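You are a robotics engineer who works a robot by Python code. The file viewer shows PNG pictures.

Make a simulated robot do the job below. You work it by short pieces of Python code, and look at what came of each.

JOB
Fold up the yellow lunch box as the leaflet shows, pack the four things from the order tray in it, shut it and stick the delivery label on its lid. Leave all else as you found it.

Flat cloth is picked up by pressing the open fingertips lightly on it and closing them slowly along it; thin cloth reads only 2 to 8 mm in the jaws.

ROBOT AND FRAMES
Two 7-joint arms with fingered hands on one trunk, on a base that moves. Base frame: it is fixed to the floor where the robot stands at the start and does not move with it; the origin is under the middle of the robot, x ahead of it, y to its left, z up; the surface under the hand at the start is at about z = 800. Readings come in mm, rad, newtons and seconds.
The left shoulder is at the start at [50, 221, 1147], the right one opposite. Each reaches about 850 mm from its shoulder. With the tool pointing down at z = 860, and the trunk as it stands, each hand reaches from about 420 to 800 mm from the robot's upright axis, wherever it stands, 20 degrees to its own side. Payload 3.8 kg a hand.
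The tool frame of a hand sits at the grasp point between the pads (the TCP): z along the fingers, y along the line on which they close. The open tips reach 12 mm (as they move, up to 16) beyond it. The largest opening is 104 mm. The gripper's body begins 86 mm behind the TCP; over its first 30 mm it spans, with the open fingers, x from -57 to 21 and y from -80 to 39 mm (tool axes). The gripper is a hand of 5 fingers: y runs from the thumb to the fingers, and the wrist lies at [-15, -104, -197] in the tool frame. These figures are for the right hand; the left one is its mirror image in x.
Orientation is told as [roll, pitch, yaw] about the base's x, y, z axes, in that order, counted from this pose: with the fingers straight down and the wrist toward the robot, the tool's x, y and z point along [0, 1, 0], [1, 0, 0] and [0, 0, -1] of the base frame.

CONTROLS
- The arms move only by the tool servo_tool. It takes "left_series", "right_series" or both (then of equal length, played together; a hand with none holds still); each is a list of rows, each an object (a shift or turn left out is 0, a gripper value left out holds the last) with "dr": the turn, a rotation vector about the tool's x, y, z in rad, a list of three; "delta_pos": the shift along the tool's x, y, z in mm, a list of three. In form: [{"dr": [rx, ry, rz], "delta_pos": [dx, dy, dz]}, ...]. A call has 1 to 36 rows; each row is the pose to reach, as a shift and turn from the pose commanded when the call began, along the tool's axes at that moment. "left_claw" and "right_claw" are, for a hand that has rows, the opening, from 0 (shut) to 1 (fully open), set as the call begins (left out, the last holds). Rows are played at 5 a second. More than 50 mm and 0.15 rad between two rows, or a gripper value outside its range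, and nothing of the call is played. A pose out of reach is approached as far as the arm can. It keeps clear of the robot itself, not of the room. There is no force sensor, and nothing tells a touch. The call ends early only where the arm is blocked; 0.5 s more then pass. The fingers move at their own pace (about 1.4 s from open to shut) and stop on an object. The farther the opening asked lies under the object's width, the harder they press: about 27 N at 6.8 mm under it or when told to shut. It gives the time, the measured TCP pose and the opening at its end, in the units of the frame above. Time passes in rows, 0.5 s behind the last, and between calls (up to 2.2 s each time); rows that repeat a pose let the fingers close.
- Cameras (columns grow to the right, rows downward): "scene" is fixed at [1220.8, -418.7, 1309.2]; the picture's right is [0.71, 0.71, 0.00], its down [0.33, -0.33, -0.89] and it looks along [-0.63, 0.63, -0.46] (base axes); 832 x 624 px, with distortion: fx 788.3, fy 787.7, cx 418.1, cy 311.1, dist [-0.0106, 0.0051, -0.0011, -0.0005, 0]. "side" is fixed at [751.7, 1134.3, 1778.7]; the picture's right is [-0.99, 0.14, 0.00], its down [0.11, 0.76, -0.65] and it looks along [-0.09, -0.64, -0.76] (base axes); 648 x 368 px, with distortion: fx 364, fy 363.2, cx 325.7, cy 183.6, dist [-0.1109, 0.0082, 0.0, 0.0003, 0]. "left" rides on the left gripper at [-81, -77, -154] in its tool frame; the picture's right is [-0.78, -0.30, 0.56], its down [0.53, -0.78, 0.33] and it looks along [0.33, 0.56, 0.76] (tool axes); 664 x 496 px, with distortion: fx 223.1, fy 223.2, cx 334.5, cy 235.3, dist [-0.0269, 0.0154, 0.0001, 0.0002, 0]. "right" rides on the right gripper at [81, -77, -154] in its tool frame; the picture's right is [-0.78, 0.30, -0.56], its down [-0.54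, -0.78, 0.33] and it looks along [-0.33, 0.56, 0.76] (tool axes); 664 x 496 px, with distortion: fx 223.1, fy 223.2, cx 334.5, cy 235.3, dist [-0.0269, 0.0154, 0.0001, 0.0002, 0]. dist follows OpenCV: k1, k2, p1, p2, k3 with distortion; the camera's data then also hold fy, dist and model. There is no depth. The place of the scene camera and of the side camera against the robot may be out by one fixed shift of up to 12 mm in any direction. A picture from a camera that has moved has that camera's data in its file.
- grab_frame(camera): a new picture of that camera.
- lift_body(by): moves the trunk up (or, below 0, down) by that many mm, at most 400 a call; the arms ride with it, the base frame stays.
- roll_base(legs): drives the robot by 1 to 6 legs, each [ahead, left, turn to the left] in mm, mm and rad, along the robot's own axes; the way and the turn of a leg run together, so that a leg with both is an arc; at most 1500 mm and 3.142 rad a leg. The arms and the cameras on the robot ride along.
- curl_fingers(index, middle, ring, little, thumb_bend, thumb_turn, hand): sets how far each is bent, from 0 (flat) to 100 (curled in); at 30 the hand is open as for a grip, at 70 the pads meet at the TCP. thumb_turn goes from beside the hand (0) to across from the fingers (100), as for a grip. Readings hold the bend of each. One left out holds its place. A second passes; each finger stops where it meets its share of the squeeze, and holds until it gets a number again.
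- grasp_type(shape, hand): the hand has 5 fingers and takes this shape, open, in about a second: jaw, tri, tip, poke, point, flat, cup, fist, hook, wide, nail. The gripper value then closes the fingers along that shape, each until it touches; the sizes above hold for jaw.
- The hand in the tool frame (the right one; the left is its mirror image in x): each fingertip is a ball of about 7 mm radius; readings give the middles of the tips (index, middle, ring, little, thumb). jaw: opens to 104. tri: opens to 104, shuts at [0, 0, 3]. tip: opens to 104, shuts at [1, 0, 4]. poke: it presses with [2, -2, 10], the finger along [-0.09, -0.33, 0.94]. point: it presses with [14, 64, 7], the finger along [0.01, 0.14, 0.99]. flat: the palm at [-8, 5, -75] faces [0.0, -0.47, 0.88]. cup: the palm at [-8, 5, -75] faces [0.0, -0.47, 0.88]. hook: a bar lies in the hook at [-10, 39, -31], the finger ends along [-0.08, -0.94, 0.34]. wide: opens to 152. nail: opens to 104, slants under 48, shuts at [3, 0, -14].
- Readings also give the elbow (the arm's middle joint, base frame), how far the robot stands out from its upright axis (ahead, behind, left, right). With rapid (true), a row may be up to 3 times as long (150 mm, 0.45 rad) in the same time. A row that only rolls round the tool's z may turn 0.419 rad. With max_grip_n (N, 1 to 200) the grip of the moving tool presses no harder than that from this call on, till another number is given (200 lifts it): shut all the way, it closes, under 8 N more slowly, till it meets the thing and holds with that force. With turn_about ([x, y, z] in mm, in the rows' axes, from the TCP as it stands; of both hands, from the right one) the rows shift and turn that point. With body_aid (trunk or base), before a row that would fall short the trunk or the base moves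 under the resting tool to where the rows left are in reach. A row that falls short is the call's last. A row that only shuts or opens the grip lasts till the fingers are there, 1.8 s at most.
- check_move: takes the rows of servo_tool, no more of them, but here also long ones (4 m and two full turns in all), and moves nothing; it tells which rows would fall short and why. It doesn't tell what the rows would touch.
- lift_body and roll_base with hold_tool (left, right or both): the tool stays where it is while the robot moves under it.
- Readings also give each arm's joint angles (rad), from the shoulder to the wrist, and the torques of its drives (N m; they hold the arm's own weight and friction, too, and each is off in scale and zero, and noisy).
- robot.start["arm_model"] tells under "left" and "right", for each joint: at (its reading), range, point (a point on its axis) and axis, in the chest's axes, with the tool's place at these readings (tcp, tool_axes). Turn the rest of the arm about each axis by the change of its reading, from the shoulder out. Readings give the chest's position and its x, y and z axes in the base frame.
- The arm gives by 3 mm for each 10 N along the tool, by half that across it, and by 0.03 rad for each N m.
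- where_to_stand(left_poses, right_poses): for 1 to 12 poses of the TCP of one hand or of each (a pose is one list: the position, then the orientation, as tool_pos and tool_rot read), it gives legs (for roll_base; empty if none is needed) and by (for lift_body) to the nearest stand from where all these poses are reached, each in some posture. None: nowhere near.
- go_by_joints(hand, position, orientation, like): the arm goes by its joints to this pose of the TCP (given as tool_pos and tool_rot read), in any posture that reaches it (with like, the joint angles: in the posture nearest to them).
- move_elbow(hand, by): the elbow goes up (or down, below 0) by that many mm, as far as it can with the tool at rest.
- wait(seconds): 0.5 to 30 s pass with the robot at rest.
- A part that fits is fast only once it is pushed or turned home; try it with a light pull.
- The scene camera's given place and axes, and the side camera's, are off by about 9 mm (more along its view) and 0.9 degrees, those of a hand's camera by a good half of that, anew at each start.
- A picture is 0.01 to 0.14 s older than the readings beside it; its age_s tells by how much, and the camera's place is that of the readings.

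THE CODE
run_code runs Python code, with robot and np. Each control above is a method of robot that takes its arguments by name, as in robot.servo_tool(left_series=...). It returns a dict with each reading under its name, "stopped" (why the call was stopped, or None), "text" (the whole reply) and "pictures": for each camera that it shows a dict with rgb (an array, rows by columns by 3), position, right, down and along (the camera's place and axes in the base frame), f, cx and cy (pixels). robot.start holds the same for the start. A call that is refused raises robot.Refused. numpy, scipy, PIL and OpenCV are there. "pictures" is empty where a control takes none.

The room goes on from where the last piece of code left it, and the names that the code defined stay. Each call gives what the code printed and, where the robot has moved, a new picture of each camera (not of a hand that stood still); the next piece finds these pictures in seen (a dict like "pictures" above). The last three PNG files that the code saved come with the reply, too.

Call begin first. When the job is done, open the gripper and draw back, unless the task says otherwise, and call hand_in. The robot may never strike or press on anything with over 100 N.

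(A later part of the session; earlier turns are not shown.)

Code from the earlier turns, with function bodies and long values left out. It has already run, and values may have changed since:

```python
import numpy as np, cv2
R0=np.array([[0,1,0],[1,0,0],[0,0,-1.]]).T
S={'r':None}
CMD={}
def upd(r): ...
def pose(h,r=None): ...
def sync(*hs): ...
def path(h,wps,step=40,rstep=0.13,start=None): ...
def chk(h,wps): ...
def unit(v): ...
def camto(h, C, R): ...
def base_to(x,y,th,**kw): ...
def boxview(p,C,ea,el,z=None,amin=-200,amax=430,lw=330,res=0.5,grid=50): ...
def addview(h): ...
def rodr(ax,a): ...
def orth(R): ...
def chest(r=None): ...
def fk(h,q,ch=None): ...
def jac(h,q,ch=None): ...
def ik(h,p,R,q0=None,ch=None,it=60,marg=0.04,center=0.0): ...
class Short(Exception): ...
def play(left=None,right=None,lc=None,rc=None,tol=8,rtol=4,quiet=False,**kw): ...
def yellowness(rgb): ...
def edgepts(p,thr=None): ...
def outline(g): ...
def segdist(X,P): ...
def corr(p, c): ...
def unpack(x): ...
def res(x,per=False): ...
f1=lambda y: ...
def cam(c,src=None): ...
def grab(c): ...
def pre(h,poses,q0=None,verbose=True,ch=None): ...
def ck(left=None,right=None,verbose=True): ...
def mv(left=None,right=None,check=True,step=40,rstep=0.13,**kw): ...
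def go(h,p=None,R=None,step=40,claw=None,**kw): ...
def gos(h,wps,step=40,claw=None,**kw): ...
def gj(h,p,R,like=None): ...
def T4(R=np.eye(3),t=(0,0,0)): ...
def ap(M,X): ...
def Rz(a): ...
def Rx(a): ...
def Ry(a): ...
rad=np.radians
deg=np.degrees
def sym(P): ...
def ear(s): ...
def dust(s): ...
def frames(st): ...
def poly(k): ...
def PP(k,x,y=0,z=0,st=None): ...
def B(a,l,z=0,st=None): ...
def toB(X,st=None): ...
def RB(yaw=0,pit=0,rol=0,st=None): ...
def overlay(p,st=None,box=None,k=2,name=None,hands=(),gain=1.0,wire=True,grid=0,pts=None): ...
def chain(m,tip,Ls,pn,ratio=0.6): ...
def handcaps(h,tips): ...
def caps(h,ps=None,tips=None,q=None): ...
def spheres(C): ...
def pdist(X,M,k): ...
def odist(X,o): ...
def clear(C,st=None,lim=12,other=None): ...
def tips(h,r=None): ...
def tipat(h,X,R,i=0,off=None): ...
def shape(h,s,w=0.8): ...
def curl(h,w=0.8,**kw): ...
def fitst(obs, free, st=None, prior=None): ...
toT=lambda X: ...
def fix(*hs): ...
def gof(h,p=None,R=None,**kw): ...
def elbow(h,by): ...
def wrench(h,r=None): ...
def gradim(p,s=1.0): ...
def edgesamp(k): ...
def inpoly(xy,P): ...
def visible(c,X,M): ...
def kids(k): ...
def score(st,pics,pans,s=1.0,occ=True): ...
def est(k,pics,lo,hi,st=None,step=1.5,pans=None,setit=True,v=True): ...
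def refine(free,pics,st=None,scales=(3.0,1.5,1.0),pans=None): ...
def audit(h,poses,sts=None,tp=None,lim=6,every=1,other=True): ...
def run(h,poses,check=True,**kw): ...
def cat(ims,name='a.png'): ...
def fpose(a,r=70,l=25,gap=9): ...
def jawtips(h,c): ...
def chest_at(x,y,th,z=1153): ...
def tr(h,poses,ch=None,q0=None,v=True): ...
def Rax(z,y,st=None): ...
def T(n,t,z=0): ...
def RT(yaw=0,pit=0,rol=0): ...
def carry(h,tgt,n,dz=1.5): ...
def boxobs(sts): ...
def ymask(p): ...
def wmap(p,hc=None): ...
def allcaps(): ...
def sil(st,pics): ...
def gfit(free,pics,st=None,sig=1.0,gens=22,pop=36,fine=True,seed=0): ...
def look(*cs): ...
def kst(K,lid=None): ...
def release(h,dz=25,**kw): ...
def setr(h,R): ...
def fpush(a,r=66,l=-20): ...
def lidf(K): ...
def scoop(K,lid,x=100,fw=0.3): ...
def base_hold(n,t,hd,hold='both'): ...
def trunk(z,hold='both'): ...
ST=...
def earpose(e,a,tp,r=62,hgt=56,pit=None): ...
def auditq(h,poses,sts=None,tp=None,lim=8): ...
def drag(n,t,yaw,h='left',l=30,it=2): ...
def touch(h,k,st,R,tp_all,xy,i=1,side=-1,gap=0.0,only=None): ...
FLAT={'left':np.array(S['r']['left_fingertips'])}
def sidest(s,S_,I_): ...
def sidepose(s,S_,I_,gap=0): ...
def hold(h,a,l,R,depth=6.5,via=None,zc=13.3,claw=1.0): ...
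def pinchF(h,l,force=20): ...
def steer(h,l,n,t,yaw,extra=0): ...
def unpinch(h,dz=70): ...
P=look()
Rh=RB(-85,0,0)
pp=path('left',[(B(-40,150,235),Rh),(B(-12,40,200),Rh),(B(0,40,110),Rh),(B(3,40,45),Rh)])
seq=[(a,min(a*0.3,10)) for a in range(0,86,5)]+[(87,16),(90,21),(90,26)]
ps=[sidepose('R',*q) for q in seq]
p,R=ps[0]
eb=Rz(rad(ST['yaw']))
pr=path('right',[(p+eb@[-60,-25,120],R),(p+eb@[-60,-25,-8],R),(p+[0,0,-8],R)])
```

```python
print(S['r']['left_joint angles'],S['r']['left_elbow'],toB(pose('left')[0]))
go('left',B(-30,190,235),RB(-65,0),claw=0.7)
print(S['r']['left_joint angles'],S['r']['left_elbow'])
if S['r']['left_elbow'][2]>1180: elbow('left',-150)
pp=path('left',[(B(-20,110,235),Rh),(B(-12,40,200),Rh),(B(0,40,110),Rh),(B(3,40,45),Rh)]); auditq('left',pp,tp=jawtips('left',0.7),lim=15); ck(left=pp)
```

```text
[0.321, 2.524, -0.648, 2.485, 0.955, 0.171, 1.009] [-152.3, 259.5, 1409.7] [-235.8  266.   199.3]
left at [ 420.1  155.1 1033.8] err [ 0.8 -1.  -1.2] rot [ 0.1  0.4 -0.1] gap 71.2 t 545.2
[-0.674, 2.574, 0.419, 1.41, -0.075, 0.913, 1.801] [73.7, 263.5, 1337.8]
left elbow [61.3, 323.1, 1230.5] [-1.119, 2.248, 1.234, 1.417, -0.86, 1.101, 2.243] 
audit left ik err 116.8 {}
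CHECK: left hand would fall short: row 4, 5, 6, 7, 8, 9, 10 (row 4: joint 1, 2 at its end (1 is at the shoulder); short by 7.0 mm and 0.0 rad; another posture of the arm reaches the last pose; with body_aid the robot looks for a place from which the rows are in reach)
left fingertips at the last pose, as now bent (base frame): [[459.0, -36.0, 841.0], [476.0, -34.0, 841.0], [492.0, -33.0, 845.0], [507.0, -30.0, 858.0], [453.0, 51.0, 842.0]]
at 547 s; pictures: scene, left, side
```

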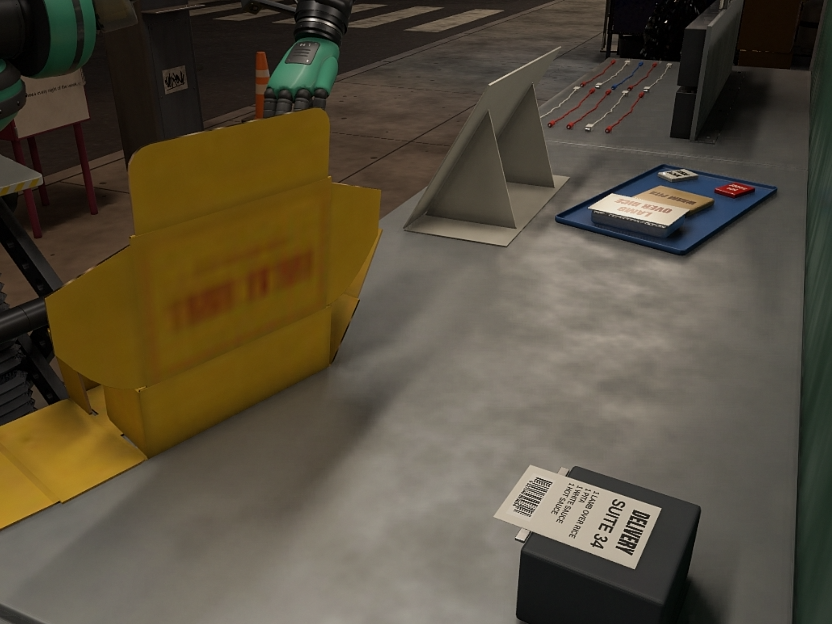

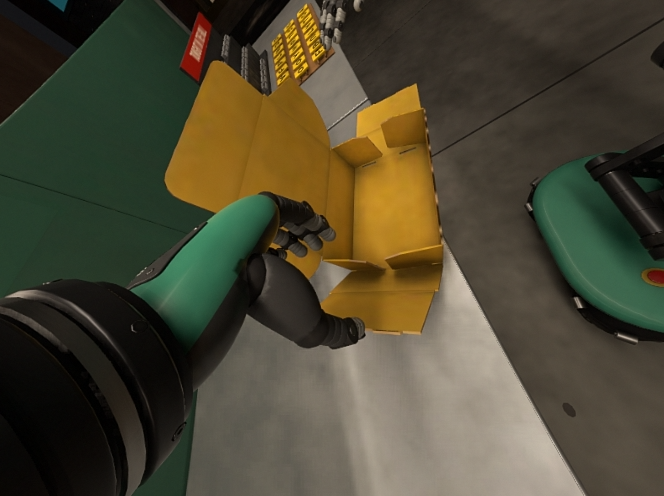

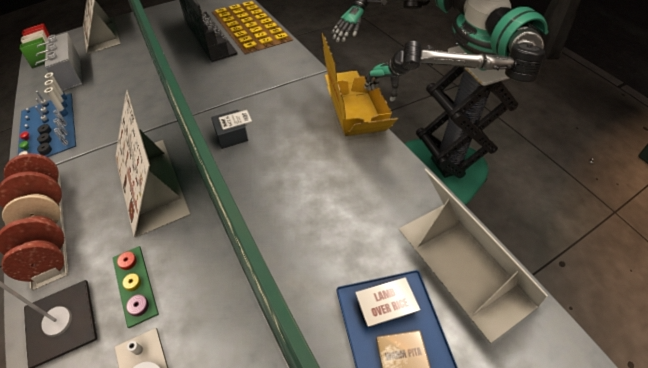

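```python
b0=list(S['r']['robot x, y, heading'])
r=upd(robot.roll_base(legs=[[-400,0,0]])); sync()
x,y,hd=r['robot x, y, heading']; Rr=Rz(hd)
pt=np.array([x,y,0])+Rr@[520,330,1060]; Rt=Rr@Rz(rad(-35))@Ry(rad(-10))@R0
q,e,er=ik('left',pt,Rt,[1.0,0.7,-0.6,1.7,0.8,-1.4,0.3],center=0.08); print(q.round(2).tolist(),e)
gj('left',pt,Rt,q)
b=B(-590,0); print(toT(b)); 
r=upd(robot.roll_base(legs=[[0,0,float(rad(4)-hd)]])); sync()
base_to(b[0],b[1],rad(4))
print(toB(pose('left')[0]),toB(pose('right')[0]),S['r']['left_joint angles'],S['r']['right_joint angles'])
```

```text
[0.69, 1.19, -0.21, 1.81, 1.55, -1.23, -0.27] 0.0019548502809919465
left [-32.5, 205.7, 1059.9] [0.682, 1.164, -0.19, 1.805, 1.524, -1.255, -0.269] 
[-143.9  -12.2  800. ]
base [-126.8, -62.5, 0.066]
[-70.2 333.  259.5] [-102.2 -287.7  168.7] [0.679, 1.164, -0.19, 1.806, 1.524, -1.251, -0.267] [0.208, 1.049, 0.068, 2.009, 1.388, -1.145, -0.309]
at 559 s; pictures: scene, right, left, side
```

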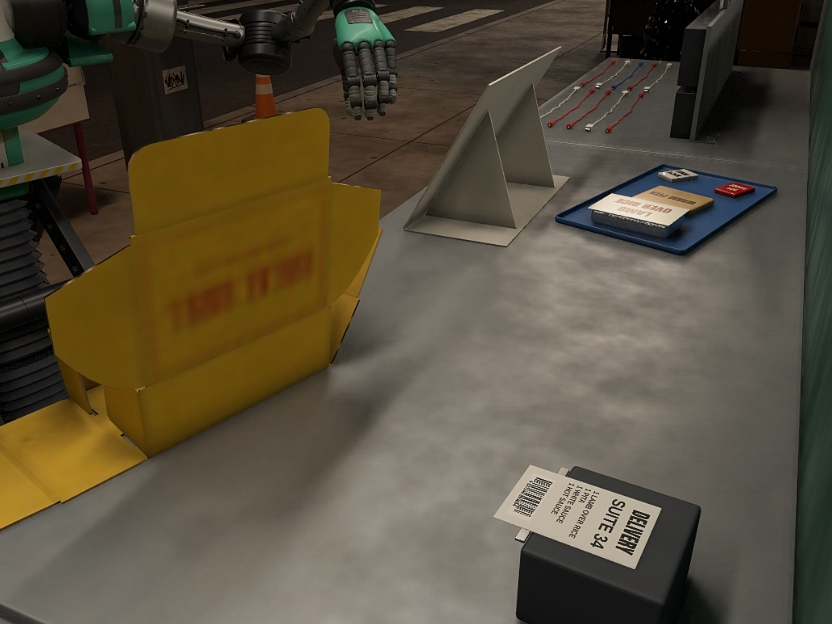

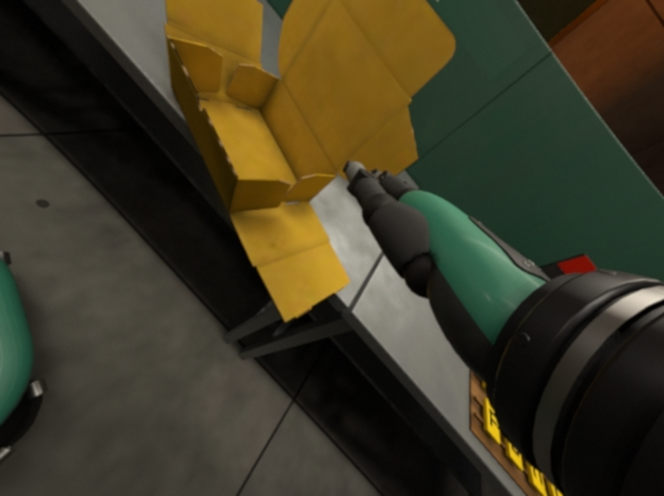

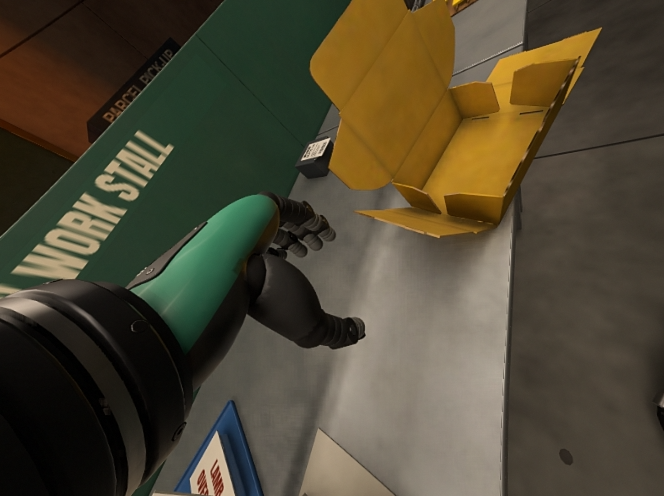

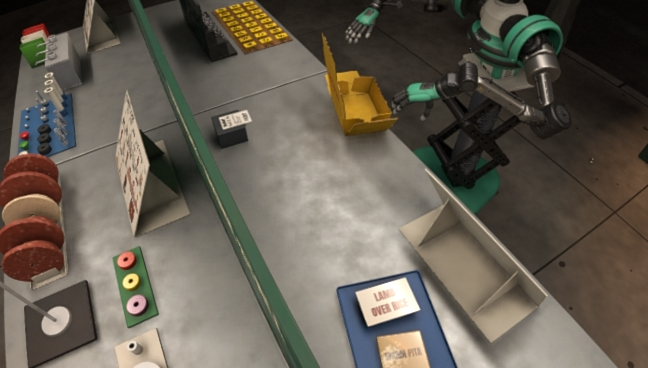

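```python
P=look(); refine(['x','y','yaw','F','K','lid','FL','KL','FR','KR','SL','SR','IL'],P,scales=(1.5,1.0))
Rh=RB(-85,0,0)
hold('left',3,40,Rh,depth=9,claw=0.7,via=[(B(-20,110,235),Rh),(B(-12,40,190),Rh),(B(0,40,110),Rh)])
seq=[(a,min(a*0.3,12)) for a in range(0,86,5)]+[(87,16),(90,21),(90,26),(90,26)]
ps=[sidepose('R',*q) for q in seq]; p,R=ps[0]; eb=Rz(rad(ST['yaw']))
pr=path('right',[(p+eb@[-55,-35,120],R),(p+eb@[-55,-35,-8],R),(p+[0,0,-8],R)]); auditq('right',pr)
run('right',pr); fix('right')
run('right',ps)
P=look(); ST.update(SR=89,IR=24); refine(['SR','IR','x','y','yaw','F','K','FR','KR'],P,scales=(3.0,1.5,1.0))
cat([overlay(P[0],k=1.0),overlay(P[2],k=1.0)])
```

```text
fit {'x': 459.9, 'y': -31.5, 'yaw': 3.2, 'F': 79.0, 'K': 84.5, 'lid': -1.9, 'FL': 82.5, 'KL': 83.8, 'FR': 81.4, 'KR': 90.7, 'SL': 51.8, 'SR': 0.8, 'IL': 5.0} score 775
hold left z [ 2.9 40.9 13.7] [10.  11.9 14.  27.9 11.1]
audit right ik err 0.0 {}
right at [ 366.2 -320.   694. ] err [ 2.7  1.7 -0.4] rot [-0.1 -0.3  0.2] gap 0.0 t 568.2
right at [ 363.  -322.8  695.6] err [-0.5 -1.1  1.2] rot [0.1 0.1 0. ] gap 0.0 t 568.7
right at [ 428.9 -233.7  892.9] err [ 0.1 -2.7 -2.6] rot [ 0.3  0.2 -0.4] gap 96.0 t 573.6
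fit {'SR': 90.2, 'IR': 27.2, 'x': 460.4, 'y': -32.0, 'yaw': 3.2, 'F': 81.0, 'K': 84.5, 'FR': 91.4, 'KR': 92.3} score 622
at 574 s; pictures: scene, right, left, side, a.png
```

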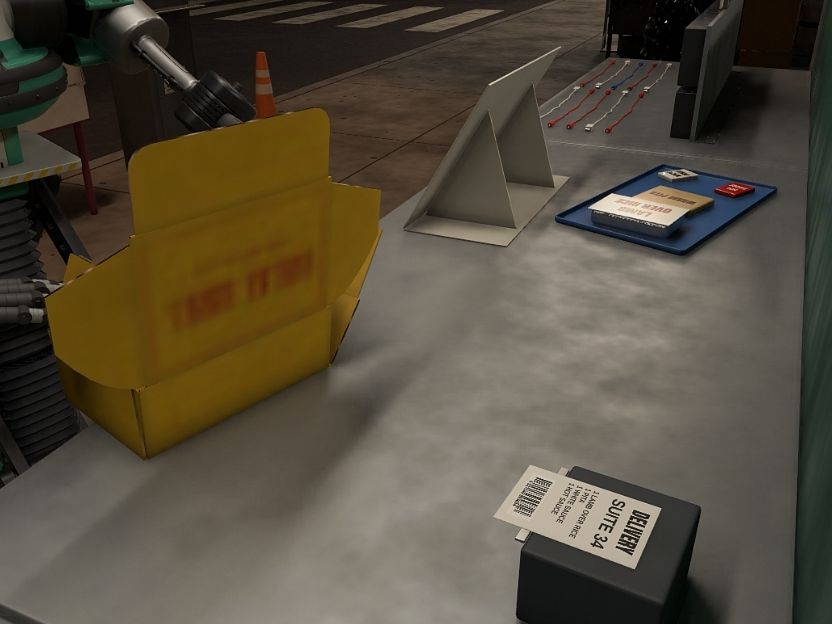

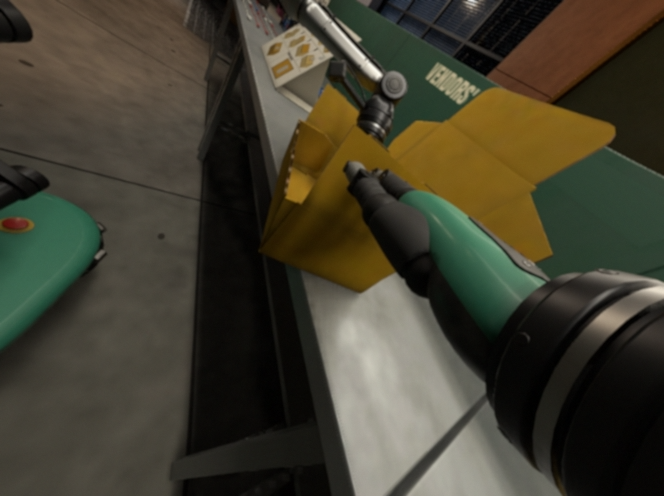

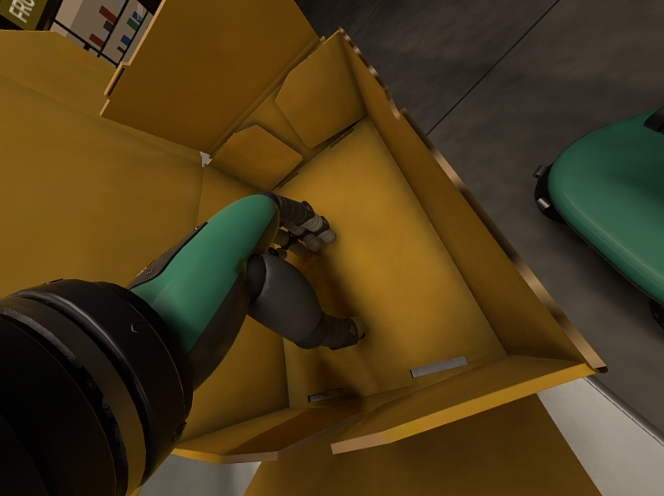

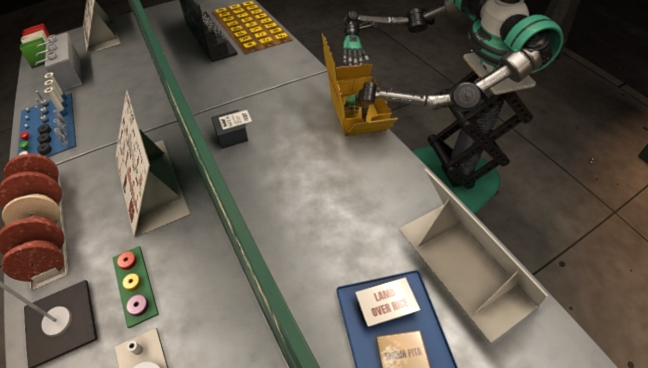

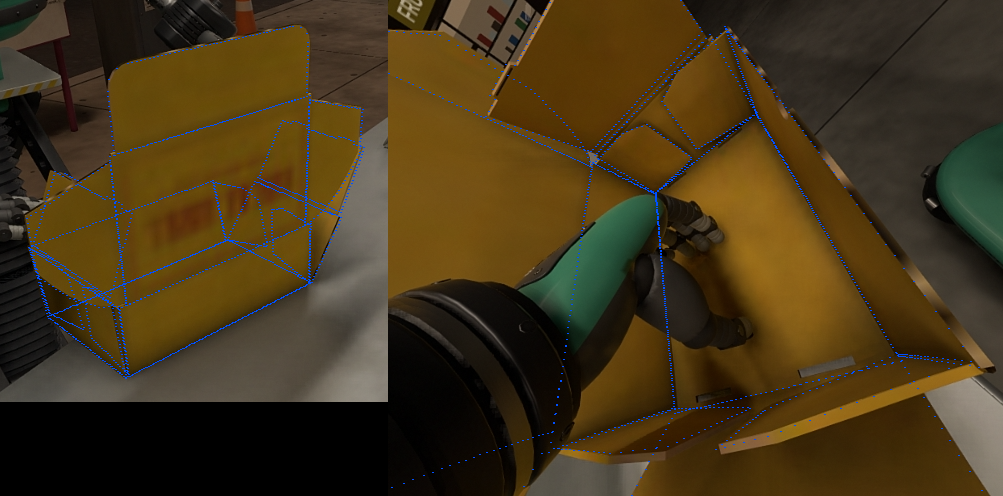

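```python
seq=[(90,i) for i in range(32,105,6)]
ps=[sidepose('R',*q) for q in seq]; auditq('right',ps,[sidest('R',*q) for q in seq])
run('right',ps)
P=look(); ST.update(SR=88,IR=102); refine(['SR','IR','x','y','yaw','F','K','FR','KR'],P,scales=(3.0,1.5,1.0))
print(S['r']['right_fingertips'],toB(pose('left')[0]))
cat([overlay(P[0],k=1.0),overlay(P[2],k=1.0)])
```

```text
audit right ik err 0.0 {'IR': (0.2, 'middle3', 0), 'SR': (7.7, 'thumb2', 12)}
right at [ 434.2 -196.5  853.8] err [ 0.7 -1.3  1.4] rot [ 1.1 -0.  -0. ] gap 96.0 t 576.7
fit {'SR': 90.0, 'IR': 100.8, 'x': 460.9, 'y': -32.0, 'yaw': 3.4, 'F': 79.4, 'K': 84.6, 'FR': 102.2, 'KR': 96.7} score 588
[[12.2, 96.2, -24.6], [-10.3, 108.0, -22.1], [-32.6, 97.5, -25.2], [-54.6, 74.7, -35.9], [40.9, 57.2, -47.4]] [ 1.  41.7 13.3]
at 577 s; pictures: scene, right, side, a.png
```

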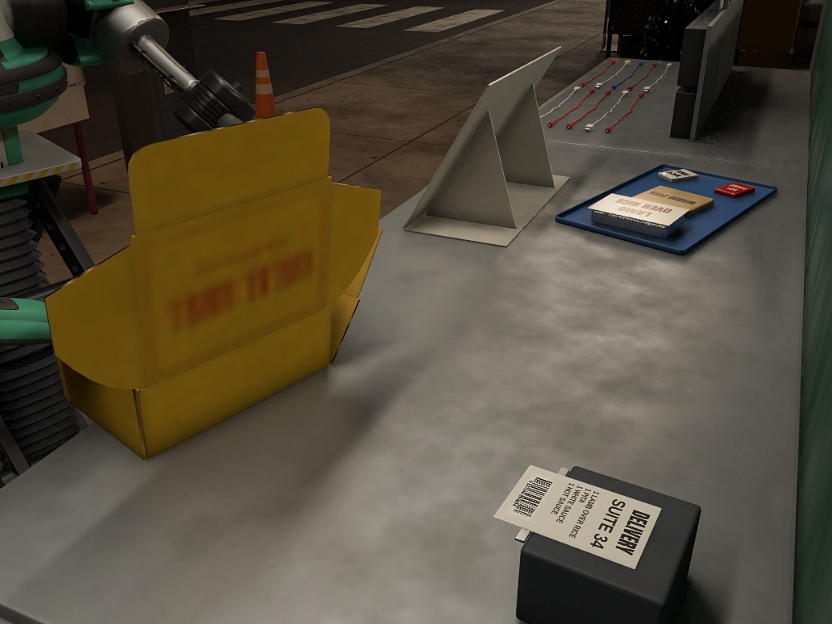

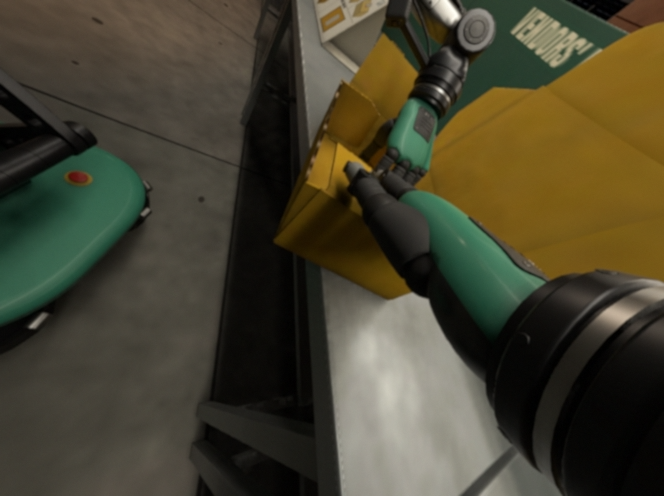

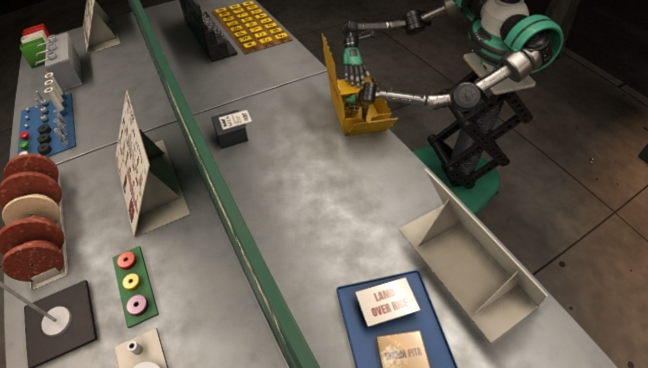

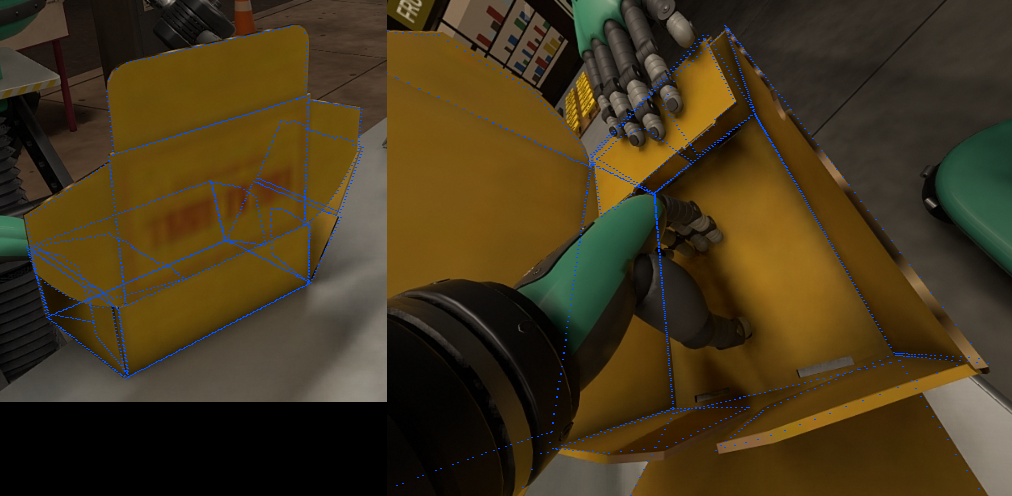

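```python
ST.update(FR=91,KR=91)
def sidepose(s,S_,I_,gap=0):
    h='left' if s=='L' else 'right'; sg=-1 if s=='L' else 1; tot=S_+I_
    yaw=np.interp(tot,[0,15,80,200],[25,25,78,85]); pit=np.interp(tot,[0,20,90,190,215],[-42,-42,-25,-8,10]); a=np.interp(tot,[0,20,90],[-48,-48,-15])
    return touch(h,'I'+s,sidest(s,S_,I_),RB(sg*yaw,pit),FLAT[h],(np.interp(tot,[0,90,130],[45,50,62]),a*sg),gap=gap)
seq=[(90,i) for i in range(107,123,4)]
ps=[sidepose('R',*q) for q in seq]; auditq('right',ps,[sidest('R',*q) for q in seq])
run('right',ps)
P=look(); ST.update(SR=88,IR=118); refine(['SR','IR'],P,scales=(3.0,1.5,1.0)); im1=overlay(P[2],k=1.0)
p,R=CMD['right']; eb=Rz(rad(ST['yaw']))
gos('right',[(p+eb@[0,-5,40],None),(p+eb@[0,-50,95],None),(p+eb@[-10,-140,120],None)],step=15)
P=look(); ST.update(SR=55,IR=75); gfit(['SR','IR'],P,sig=1.8,gens=12); refine(['SR','IR','x','y','yaw','F','K','FR','KR'],P,scales=(1.5,1.0))
cat([im1,overlay(P[2],k=1.0),overlay(P[1],k=3)])
```

```text
audit right ik err 0.0 {'IR': (1.3, 'little3', 3)}
right at [ 434.2 -205.2  861.8] err [-0.9 -1.4  0.4] rot [ 0.9  0.1 -0.2] gap 0.3 t 578.0
fit {'SR': 93.2, 'IR': 115.6} score 532
right at [ 433.  -345.   979.8] err [-0.3 -0.9 -1.6] rot [ 0.4  0.2 -0.2] gap 0.3 t 581.5
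fit {'SR': 65.9, 'IR': 74.7} score 614
fit {'SR': 65.1, 'IR': 77.1, 'x': 460.9, 'y': -31.0, 'yaw': 3.2, 'F': 79.8, 'K': 84.6, 'FR': 93.8, 'KR': 90.6} score 642
at 582 s; pictures: scene, right, side, a.png
```

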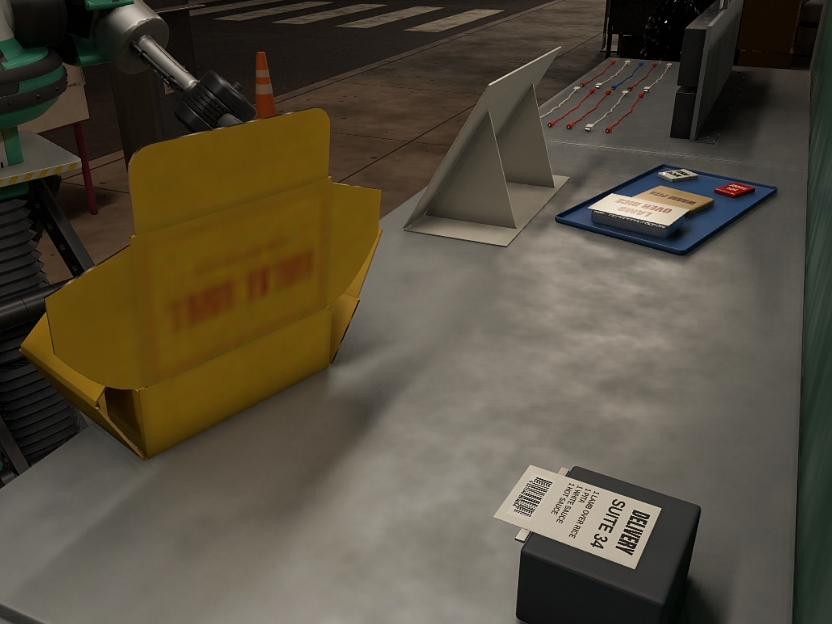

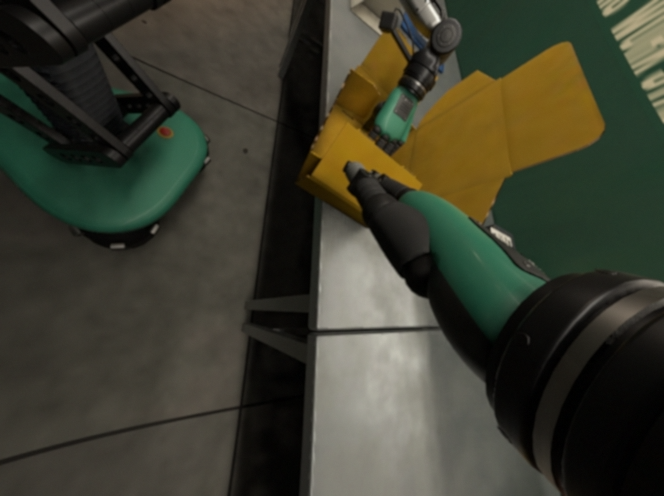

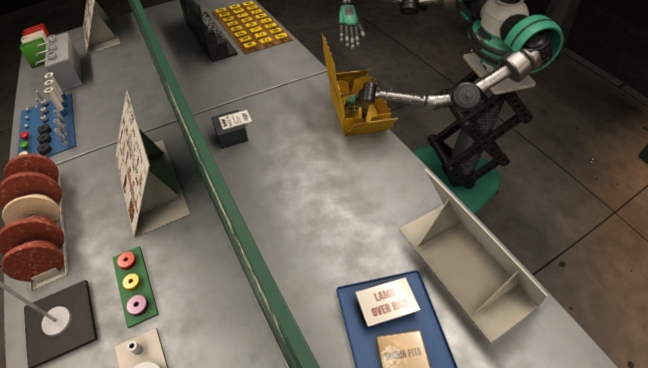

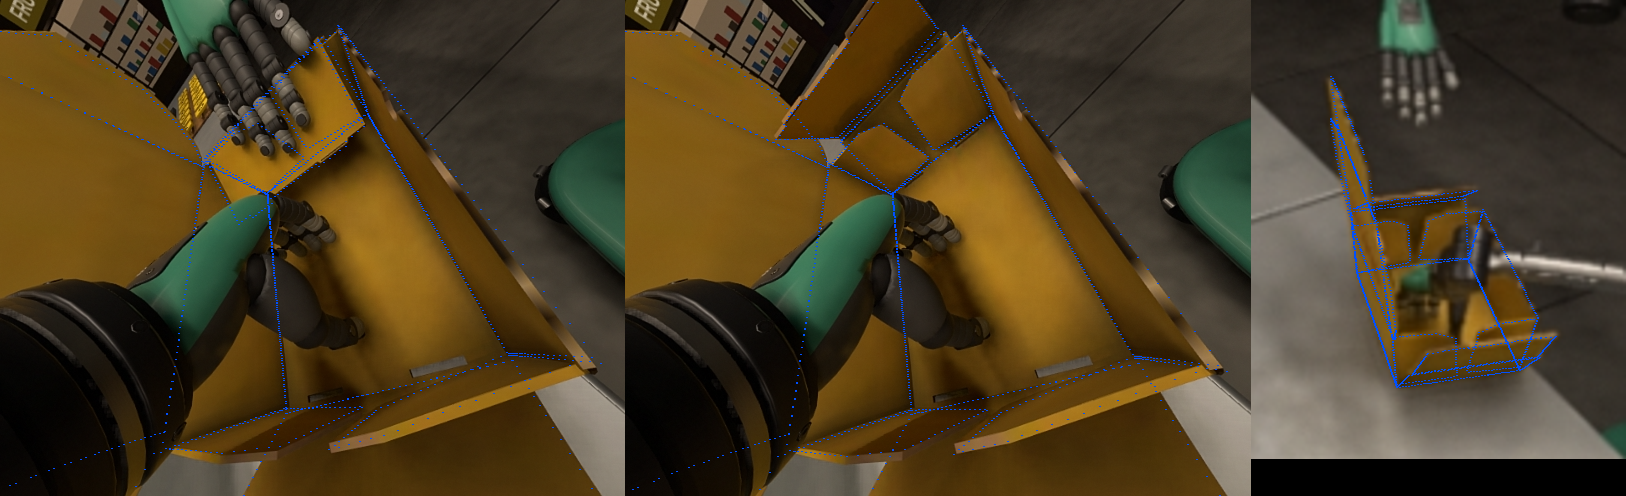

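```python
shape('right','jaw',0.8)
def rollpose(s,S_,I_,rf,xt,a=-8,slack=0):
    h='left' if s=='L' else 'right'; st=sidest(s,S_,I_); y=a if s=='R' else -a
    t=PP('S'+s,xt,y,-9.5,st); f=PP('I'+s,rf,y,-9.3,st); yd=unit(f-t); eb=Rz(rad(ST['yaw']))
    xd=-eb[:,0] if s=='R' else eb[:,0]; zd=np.cross(xd,yd)
    c=(np.linalg.norm(f-t)+slack-15)/102
    return ((t+f)/2-3*zd,np.array([xd,yd,zd]).T),float(np.clip(c,0,1))
def rollseq(S0,I0): return [(S0,I0,60,66),((S0+90)/2,I0+8,60,66),(90,100,62,62),(90,112,62,58),(90,124,62,52),(90,136,61,46),(90,148,59,42),(90,160,56,40),(90,170,54,38),(90,180,52,38)]
for q in rollseq(65,77):
    ps,c=rollpose('R',*q); print(q,toB(ps[0]),round(c,2),'pitch',round(deg(np.arcsin(ps[1][2,1]))),clear(caps('right',ps,jawtips('right',c)),sidest('R',q[0],q[1]),4,caps('left')))
tr('right',[rollpose('R',*q)[0] for q in rollseq(65,77)],q0=S['r']['right_joint angles']);
```

```text
(65, 77, 60, 66) [  -8.  -145.6   95.7] 0.69 pitch 61 {'SR': (0.9, 'thumb3'), 'IR': (0.0, 'middle3')}
(77.5, 85, 60, 66) [  -8.  -122.2   93.9] 0.67 pitch 42 {'SR': (0.9, 'thumb3'), 'IR': (0.0, 'middle3')}
(90, 100, 62, 62) [ -8.  -99.7  80.4] 0.66 pitch 21 {'SR': (0.8, 'thumb3'), 'IR': (0.1, 'middle3')}
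(90, 112, 62, 58) [  -8.  -100.    71.7] 0.62 pitch 14 {'SR': (0.8, 'thumb3'), 'IR': (0.1, 'middle3')}
(90, 124, 62, 52) [  -8.  -101.8   62.3] 0.56 pitch 10 {'SR': (0.8, 'thumb3'), 'IR': (0.2, 'middle3'), 'other': (31.5, 'middle2', 'middle1')}
(90, 136, 61, 46) [  -8.  -105.3   53.8] 0.49 pitch 7 {'SR': (0.8, 'thumb3'), 'IR': (0.3, 'middle3'), 'other': (32.1, 'middle2', 'middle1')}
(90, 148, 59, 42) [  -8.  -110.    47.7] 0.39 pitch 3 {'SR': (0.8, 'thumb3'), 'IR': (0.3, 'middle3')}
(90, 160, 56, 40) [  -8.  -115.4   44.2] 0.28 pitch 0 {'SR': (0.9, 'thumb3'), 'IR': (0.4, 'middle3')}
(90, 170, 54, 38) [  -8.  -119.9   41.9] 0.19 pitch -1 {'SR': (0.9, 'thumb3'), 'IR': (0.5, 'middle3')}
(90, 180, 52, 38) [  -8.  -124.4   41.4] 0.1 pitch -3 {'FR': (-1.9, 'index3'), 'KR': (3.2, 'middle3'), 'SR': (0.9, 'thumb3'), 'IR': (0.6, 'index3')}
right err 55.2 margin 0.04 elbow z 1069 [1.2, 0.3, -0.2, 0.1, 1.9, -1.8, -2.0] [1.4, 0.0, -0.7, 0.1, 1.3, -1.5, -1.6]
at 583 s; pictures: scene, right, side
```

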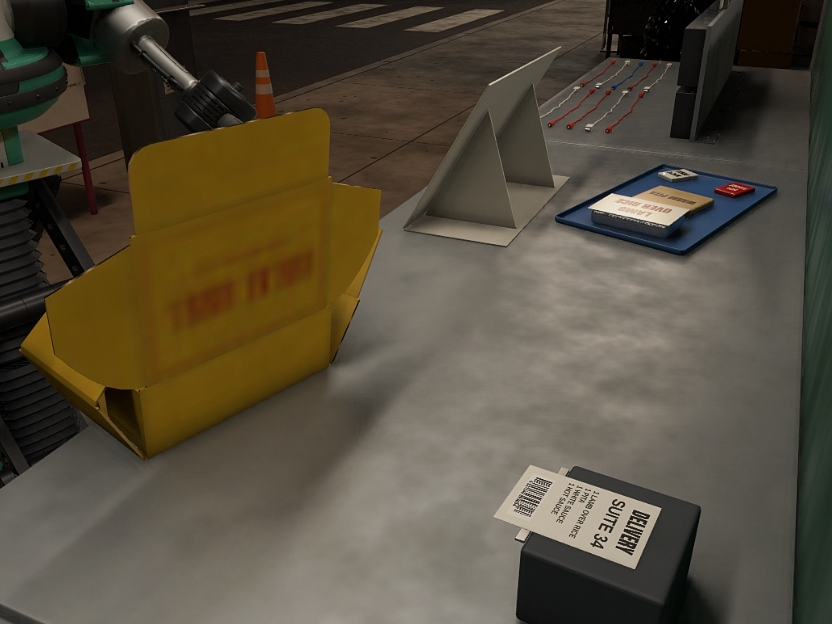

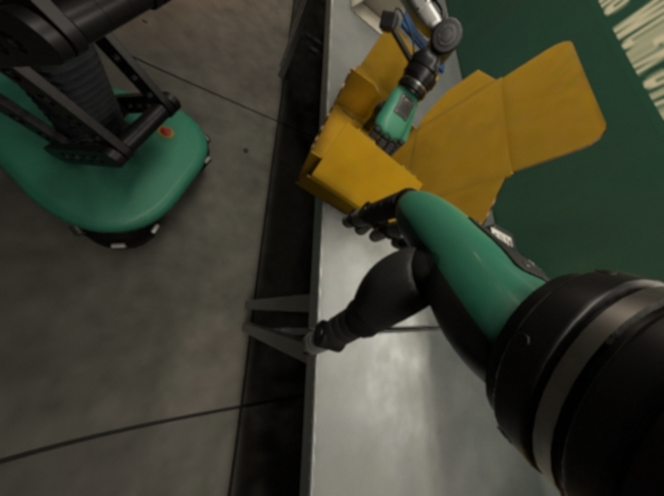

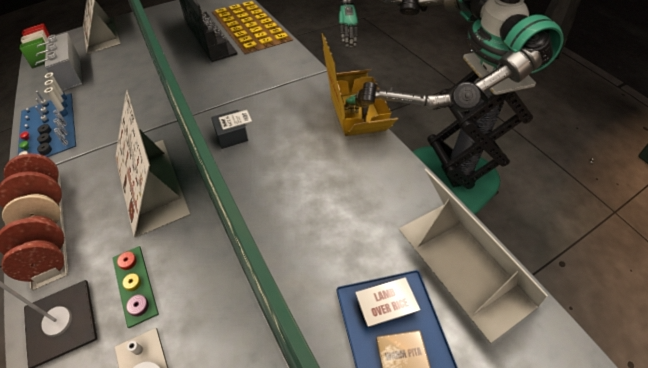

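```python
release('left',16); b=toT(B(-522,-10)); base_hold(b[0],b[1],5); trunk(1160)
hold('left',3,42,Rh,depth=9,claw=0.7)
P=look(); refine(['SR','IR','x','y','yaw','F','K'],P,scales=(1.5,1.0))
sq=rollseq(ST['SR'],ST['IR'])
tr('right',[rollpose('R',*q)[0] for q in sq],q0=S['r']['right_joint angles'])
(p,R),c=rollpose('R',*sq[0]); pp=path('right',[(p-R[:,2]*90,R),(p,R,20)]); auditq('right',pp,tp=jawtips('right',0.9))
run('right',pp,rc=0.9); fix('right')
play(right=[CMD['right']]*3,rc=c+0.02,max_grip_n=30)
for q in sq[1:3]:
    ps,c=rollpose('R',*q); mv(right=[ps],step=8,rstep=0.06,rc=c,check=False)
P=look(); ST.update(SR=88,IR=100); refine(['SR','IR','x','y','yaw'],P,scales=(3.0,1.5,1.0)); print(S['r']['right_fingertips'])
cat([overlay(P[2],k=1.0),overlay(P[3],k=1.5)])
```

```text
base [-81.4 -44.2] 5.099324376664327 
chest [-53.3, -70.4, 1159.2] 
hold left z [ 3.1 40.4 13.7] [ 9.8 11.  14.1 28.1 10.3]
fit {'SR': 65.5, 'IR': 75.5, 'x': 461.4, 'y': -32.0, 'yaw': 3.0, 'F': 79.8, 'K': 84.6} score 635
right err 0.0 margin 0.39 elbow z 928 [0.6, 0.4, -0.1, 1.1, 2.1, -1.6, -1.6] [1.1, 0.7, -1.0, 1.5, 1.6, -1.3, -0.9]
audit right ik err 0.0 {'IR': (4.0, 'middle3', 13)}
right at [ 459.5 -179.5  895.6] err [-1.6 -1.9 -0.8] rot [-0.3 -0.2  0.2] gap 95.3 t 597.9
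right at [ 460.4 -178.   896.1] err [-0.7 -0.4 -0.3] rot [ 0.1 -0.   0.1] gap 95.3 t 598.5
right at [ 460.3 -178.   896.1] err [-0.8 -0.4 -0.3] rot [ 0.1 -0.   0.1] gap 74.7 t 601.0
right at [ 459.1 -153.1  893.7] err [-0.8  1.3 -0.8] rot [ 0.4  0.2 -0.2] gap 70.4 t 602.7
right at [ 459.1 -130.9  881.4] err [0.4 1.1 1. ] rot [ 0.2 -0.  -0.4] gap 67.7 t 604.5
fit {'SR': 90.0, 'IR': 99.6, 'x': 460.9, 'y': -32.5, 'yaw': 3.4} score 639
[[6.3, 40.6, 4.3], [-11.0, 41.3, 5.5], [-26.9, 41.6, -0.2], [-42.0, 43.0, -12.5], [0.2, -42.2, 2.8]]
at 605 s; pictures: scene, right, left, side, a.png
```

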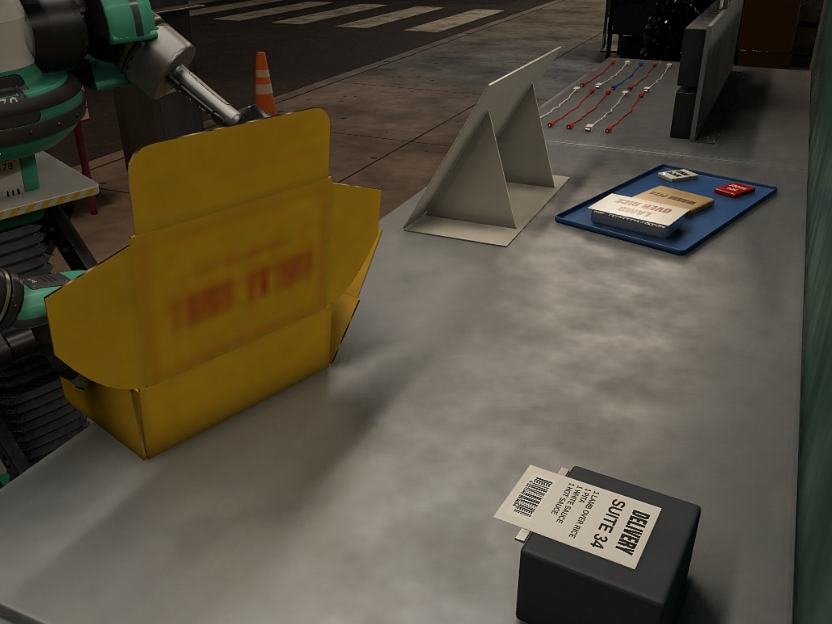

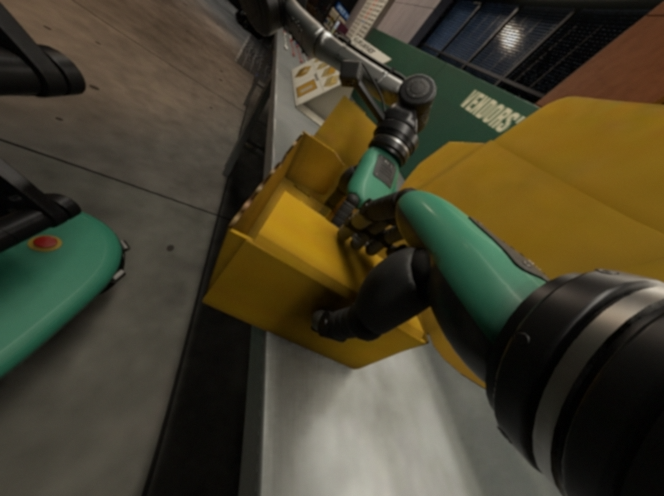

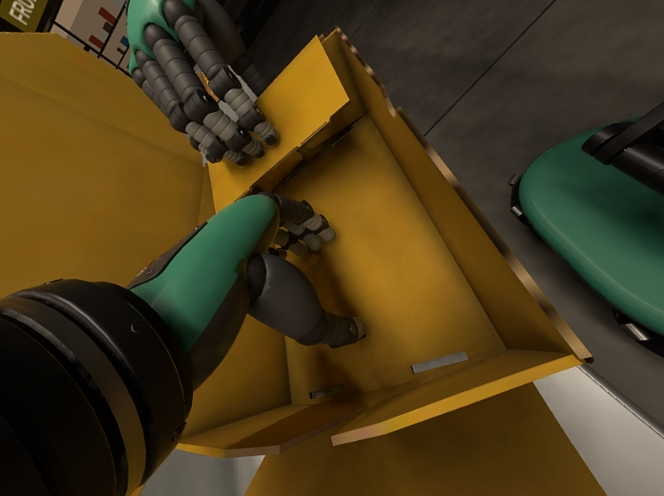

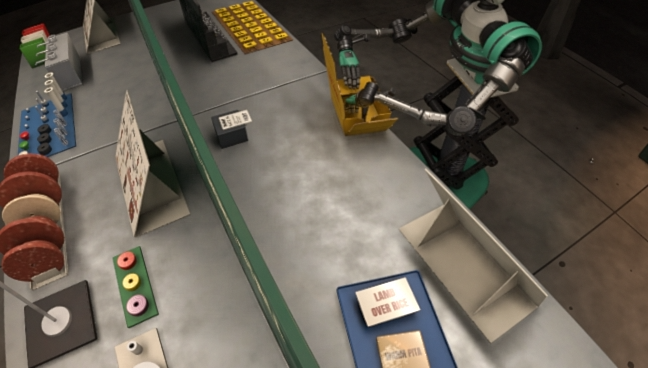

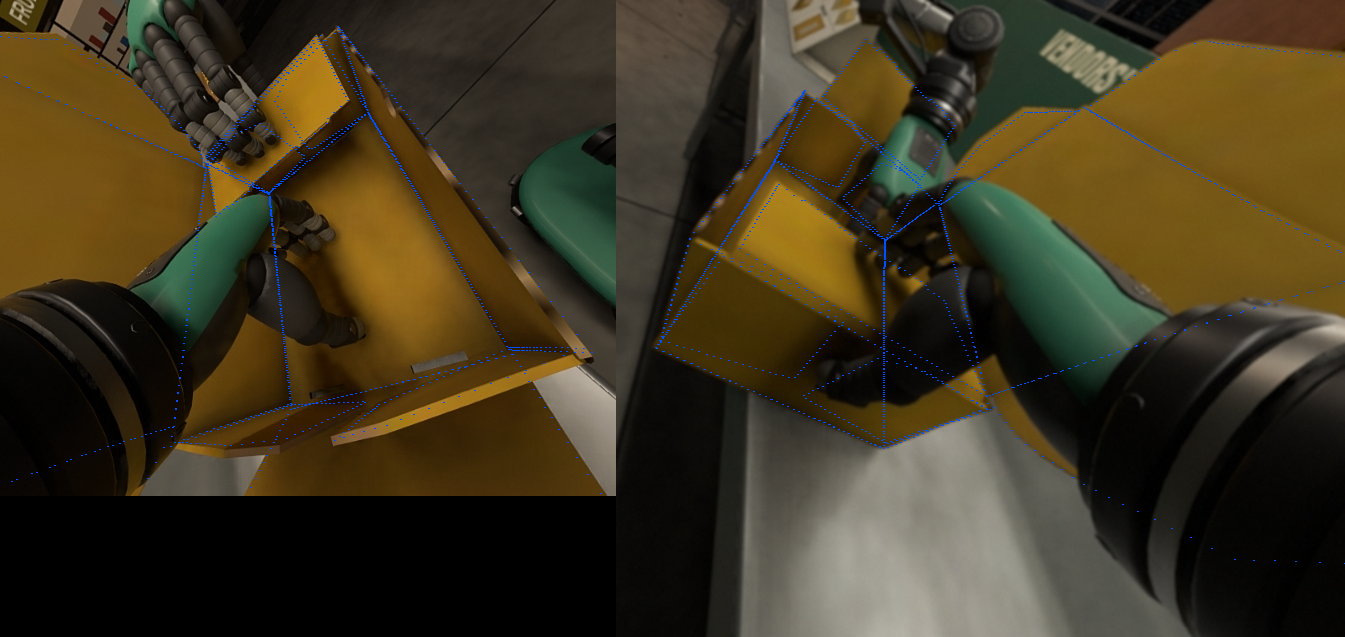

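```python
for q in sq[3:8]:
    ps,c=rollpose('R',*q); mv(right=[ps],step=5,rstep=0.05,rc=c,check=False); print(q,S['r']['right_fingertips'][1],S['r']['right_fingertips'][4])
P=look(); ST.update(SR=90,IR=158); refine(['SR','IR','F','K'],P,scales=(3.0,1.5,1.0))
cat([overlay(P[2],k=3.0,box=[170,0,420,240],wire=False,gain=1.5),overlay(P[3],k=3,box=[190,130,450,380],wire=False,gain=1.5)])
```

```text
right at [ 459.4 -133.2  873.9] err [ 0.6 -0.4  2.2] rot [-0.   0.2 -0.1] gap 58.4 t 605.6
(90, 112, 62, 58) [-11.1, 37.4, 3.9] [-0.2, -35.8, 2.6]
right at [ 460.4 -133.8  865. ] err [1.5 0.8 2.7] rot [ 0.4  0.1 -0.2] gap 58.4 t 606.5
(90, 124, 62, 52) [-12.5, 37.9, 3.7] [0.4, -36.7, 3.1]
right at [ 459.8 -138.1  856.1] err [ 0.7 -0.   2.3] rot [ 0.2  0.2 -0.3] gap 52.5 t 607.4
(90, 136, 61, 46) [-10.5, 35.0, 4.6] [-0.3, -31.4, 3.5]
right at [ 458.3 -141.2  851.5] err [-1.   1.5  3.8] rot [ 0.3  0.  -0.1] gap 45.8 t 608.4
(90, 148, 59, 42) [-11.0, 31.9, 2.9] [0.0, -27.1, 1.9]
right at [ 458.  -144.7  849. ] err [-1.7  3.4  4.8] rot [ 0.7 -0.1 -0.1] gap 41.3 t 609.5
(90, 160, 56, 40) [-10.8, 30.5, 4.0] [-0.3, -22.9, 1.5]
fit {'SR': 87.6, 'IR': 150.0, 'F': 83.4, 'K': 84.6} score 568
at 609 s; pictures: scene, right, side, a.png
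```

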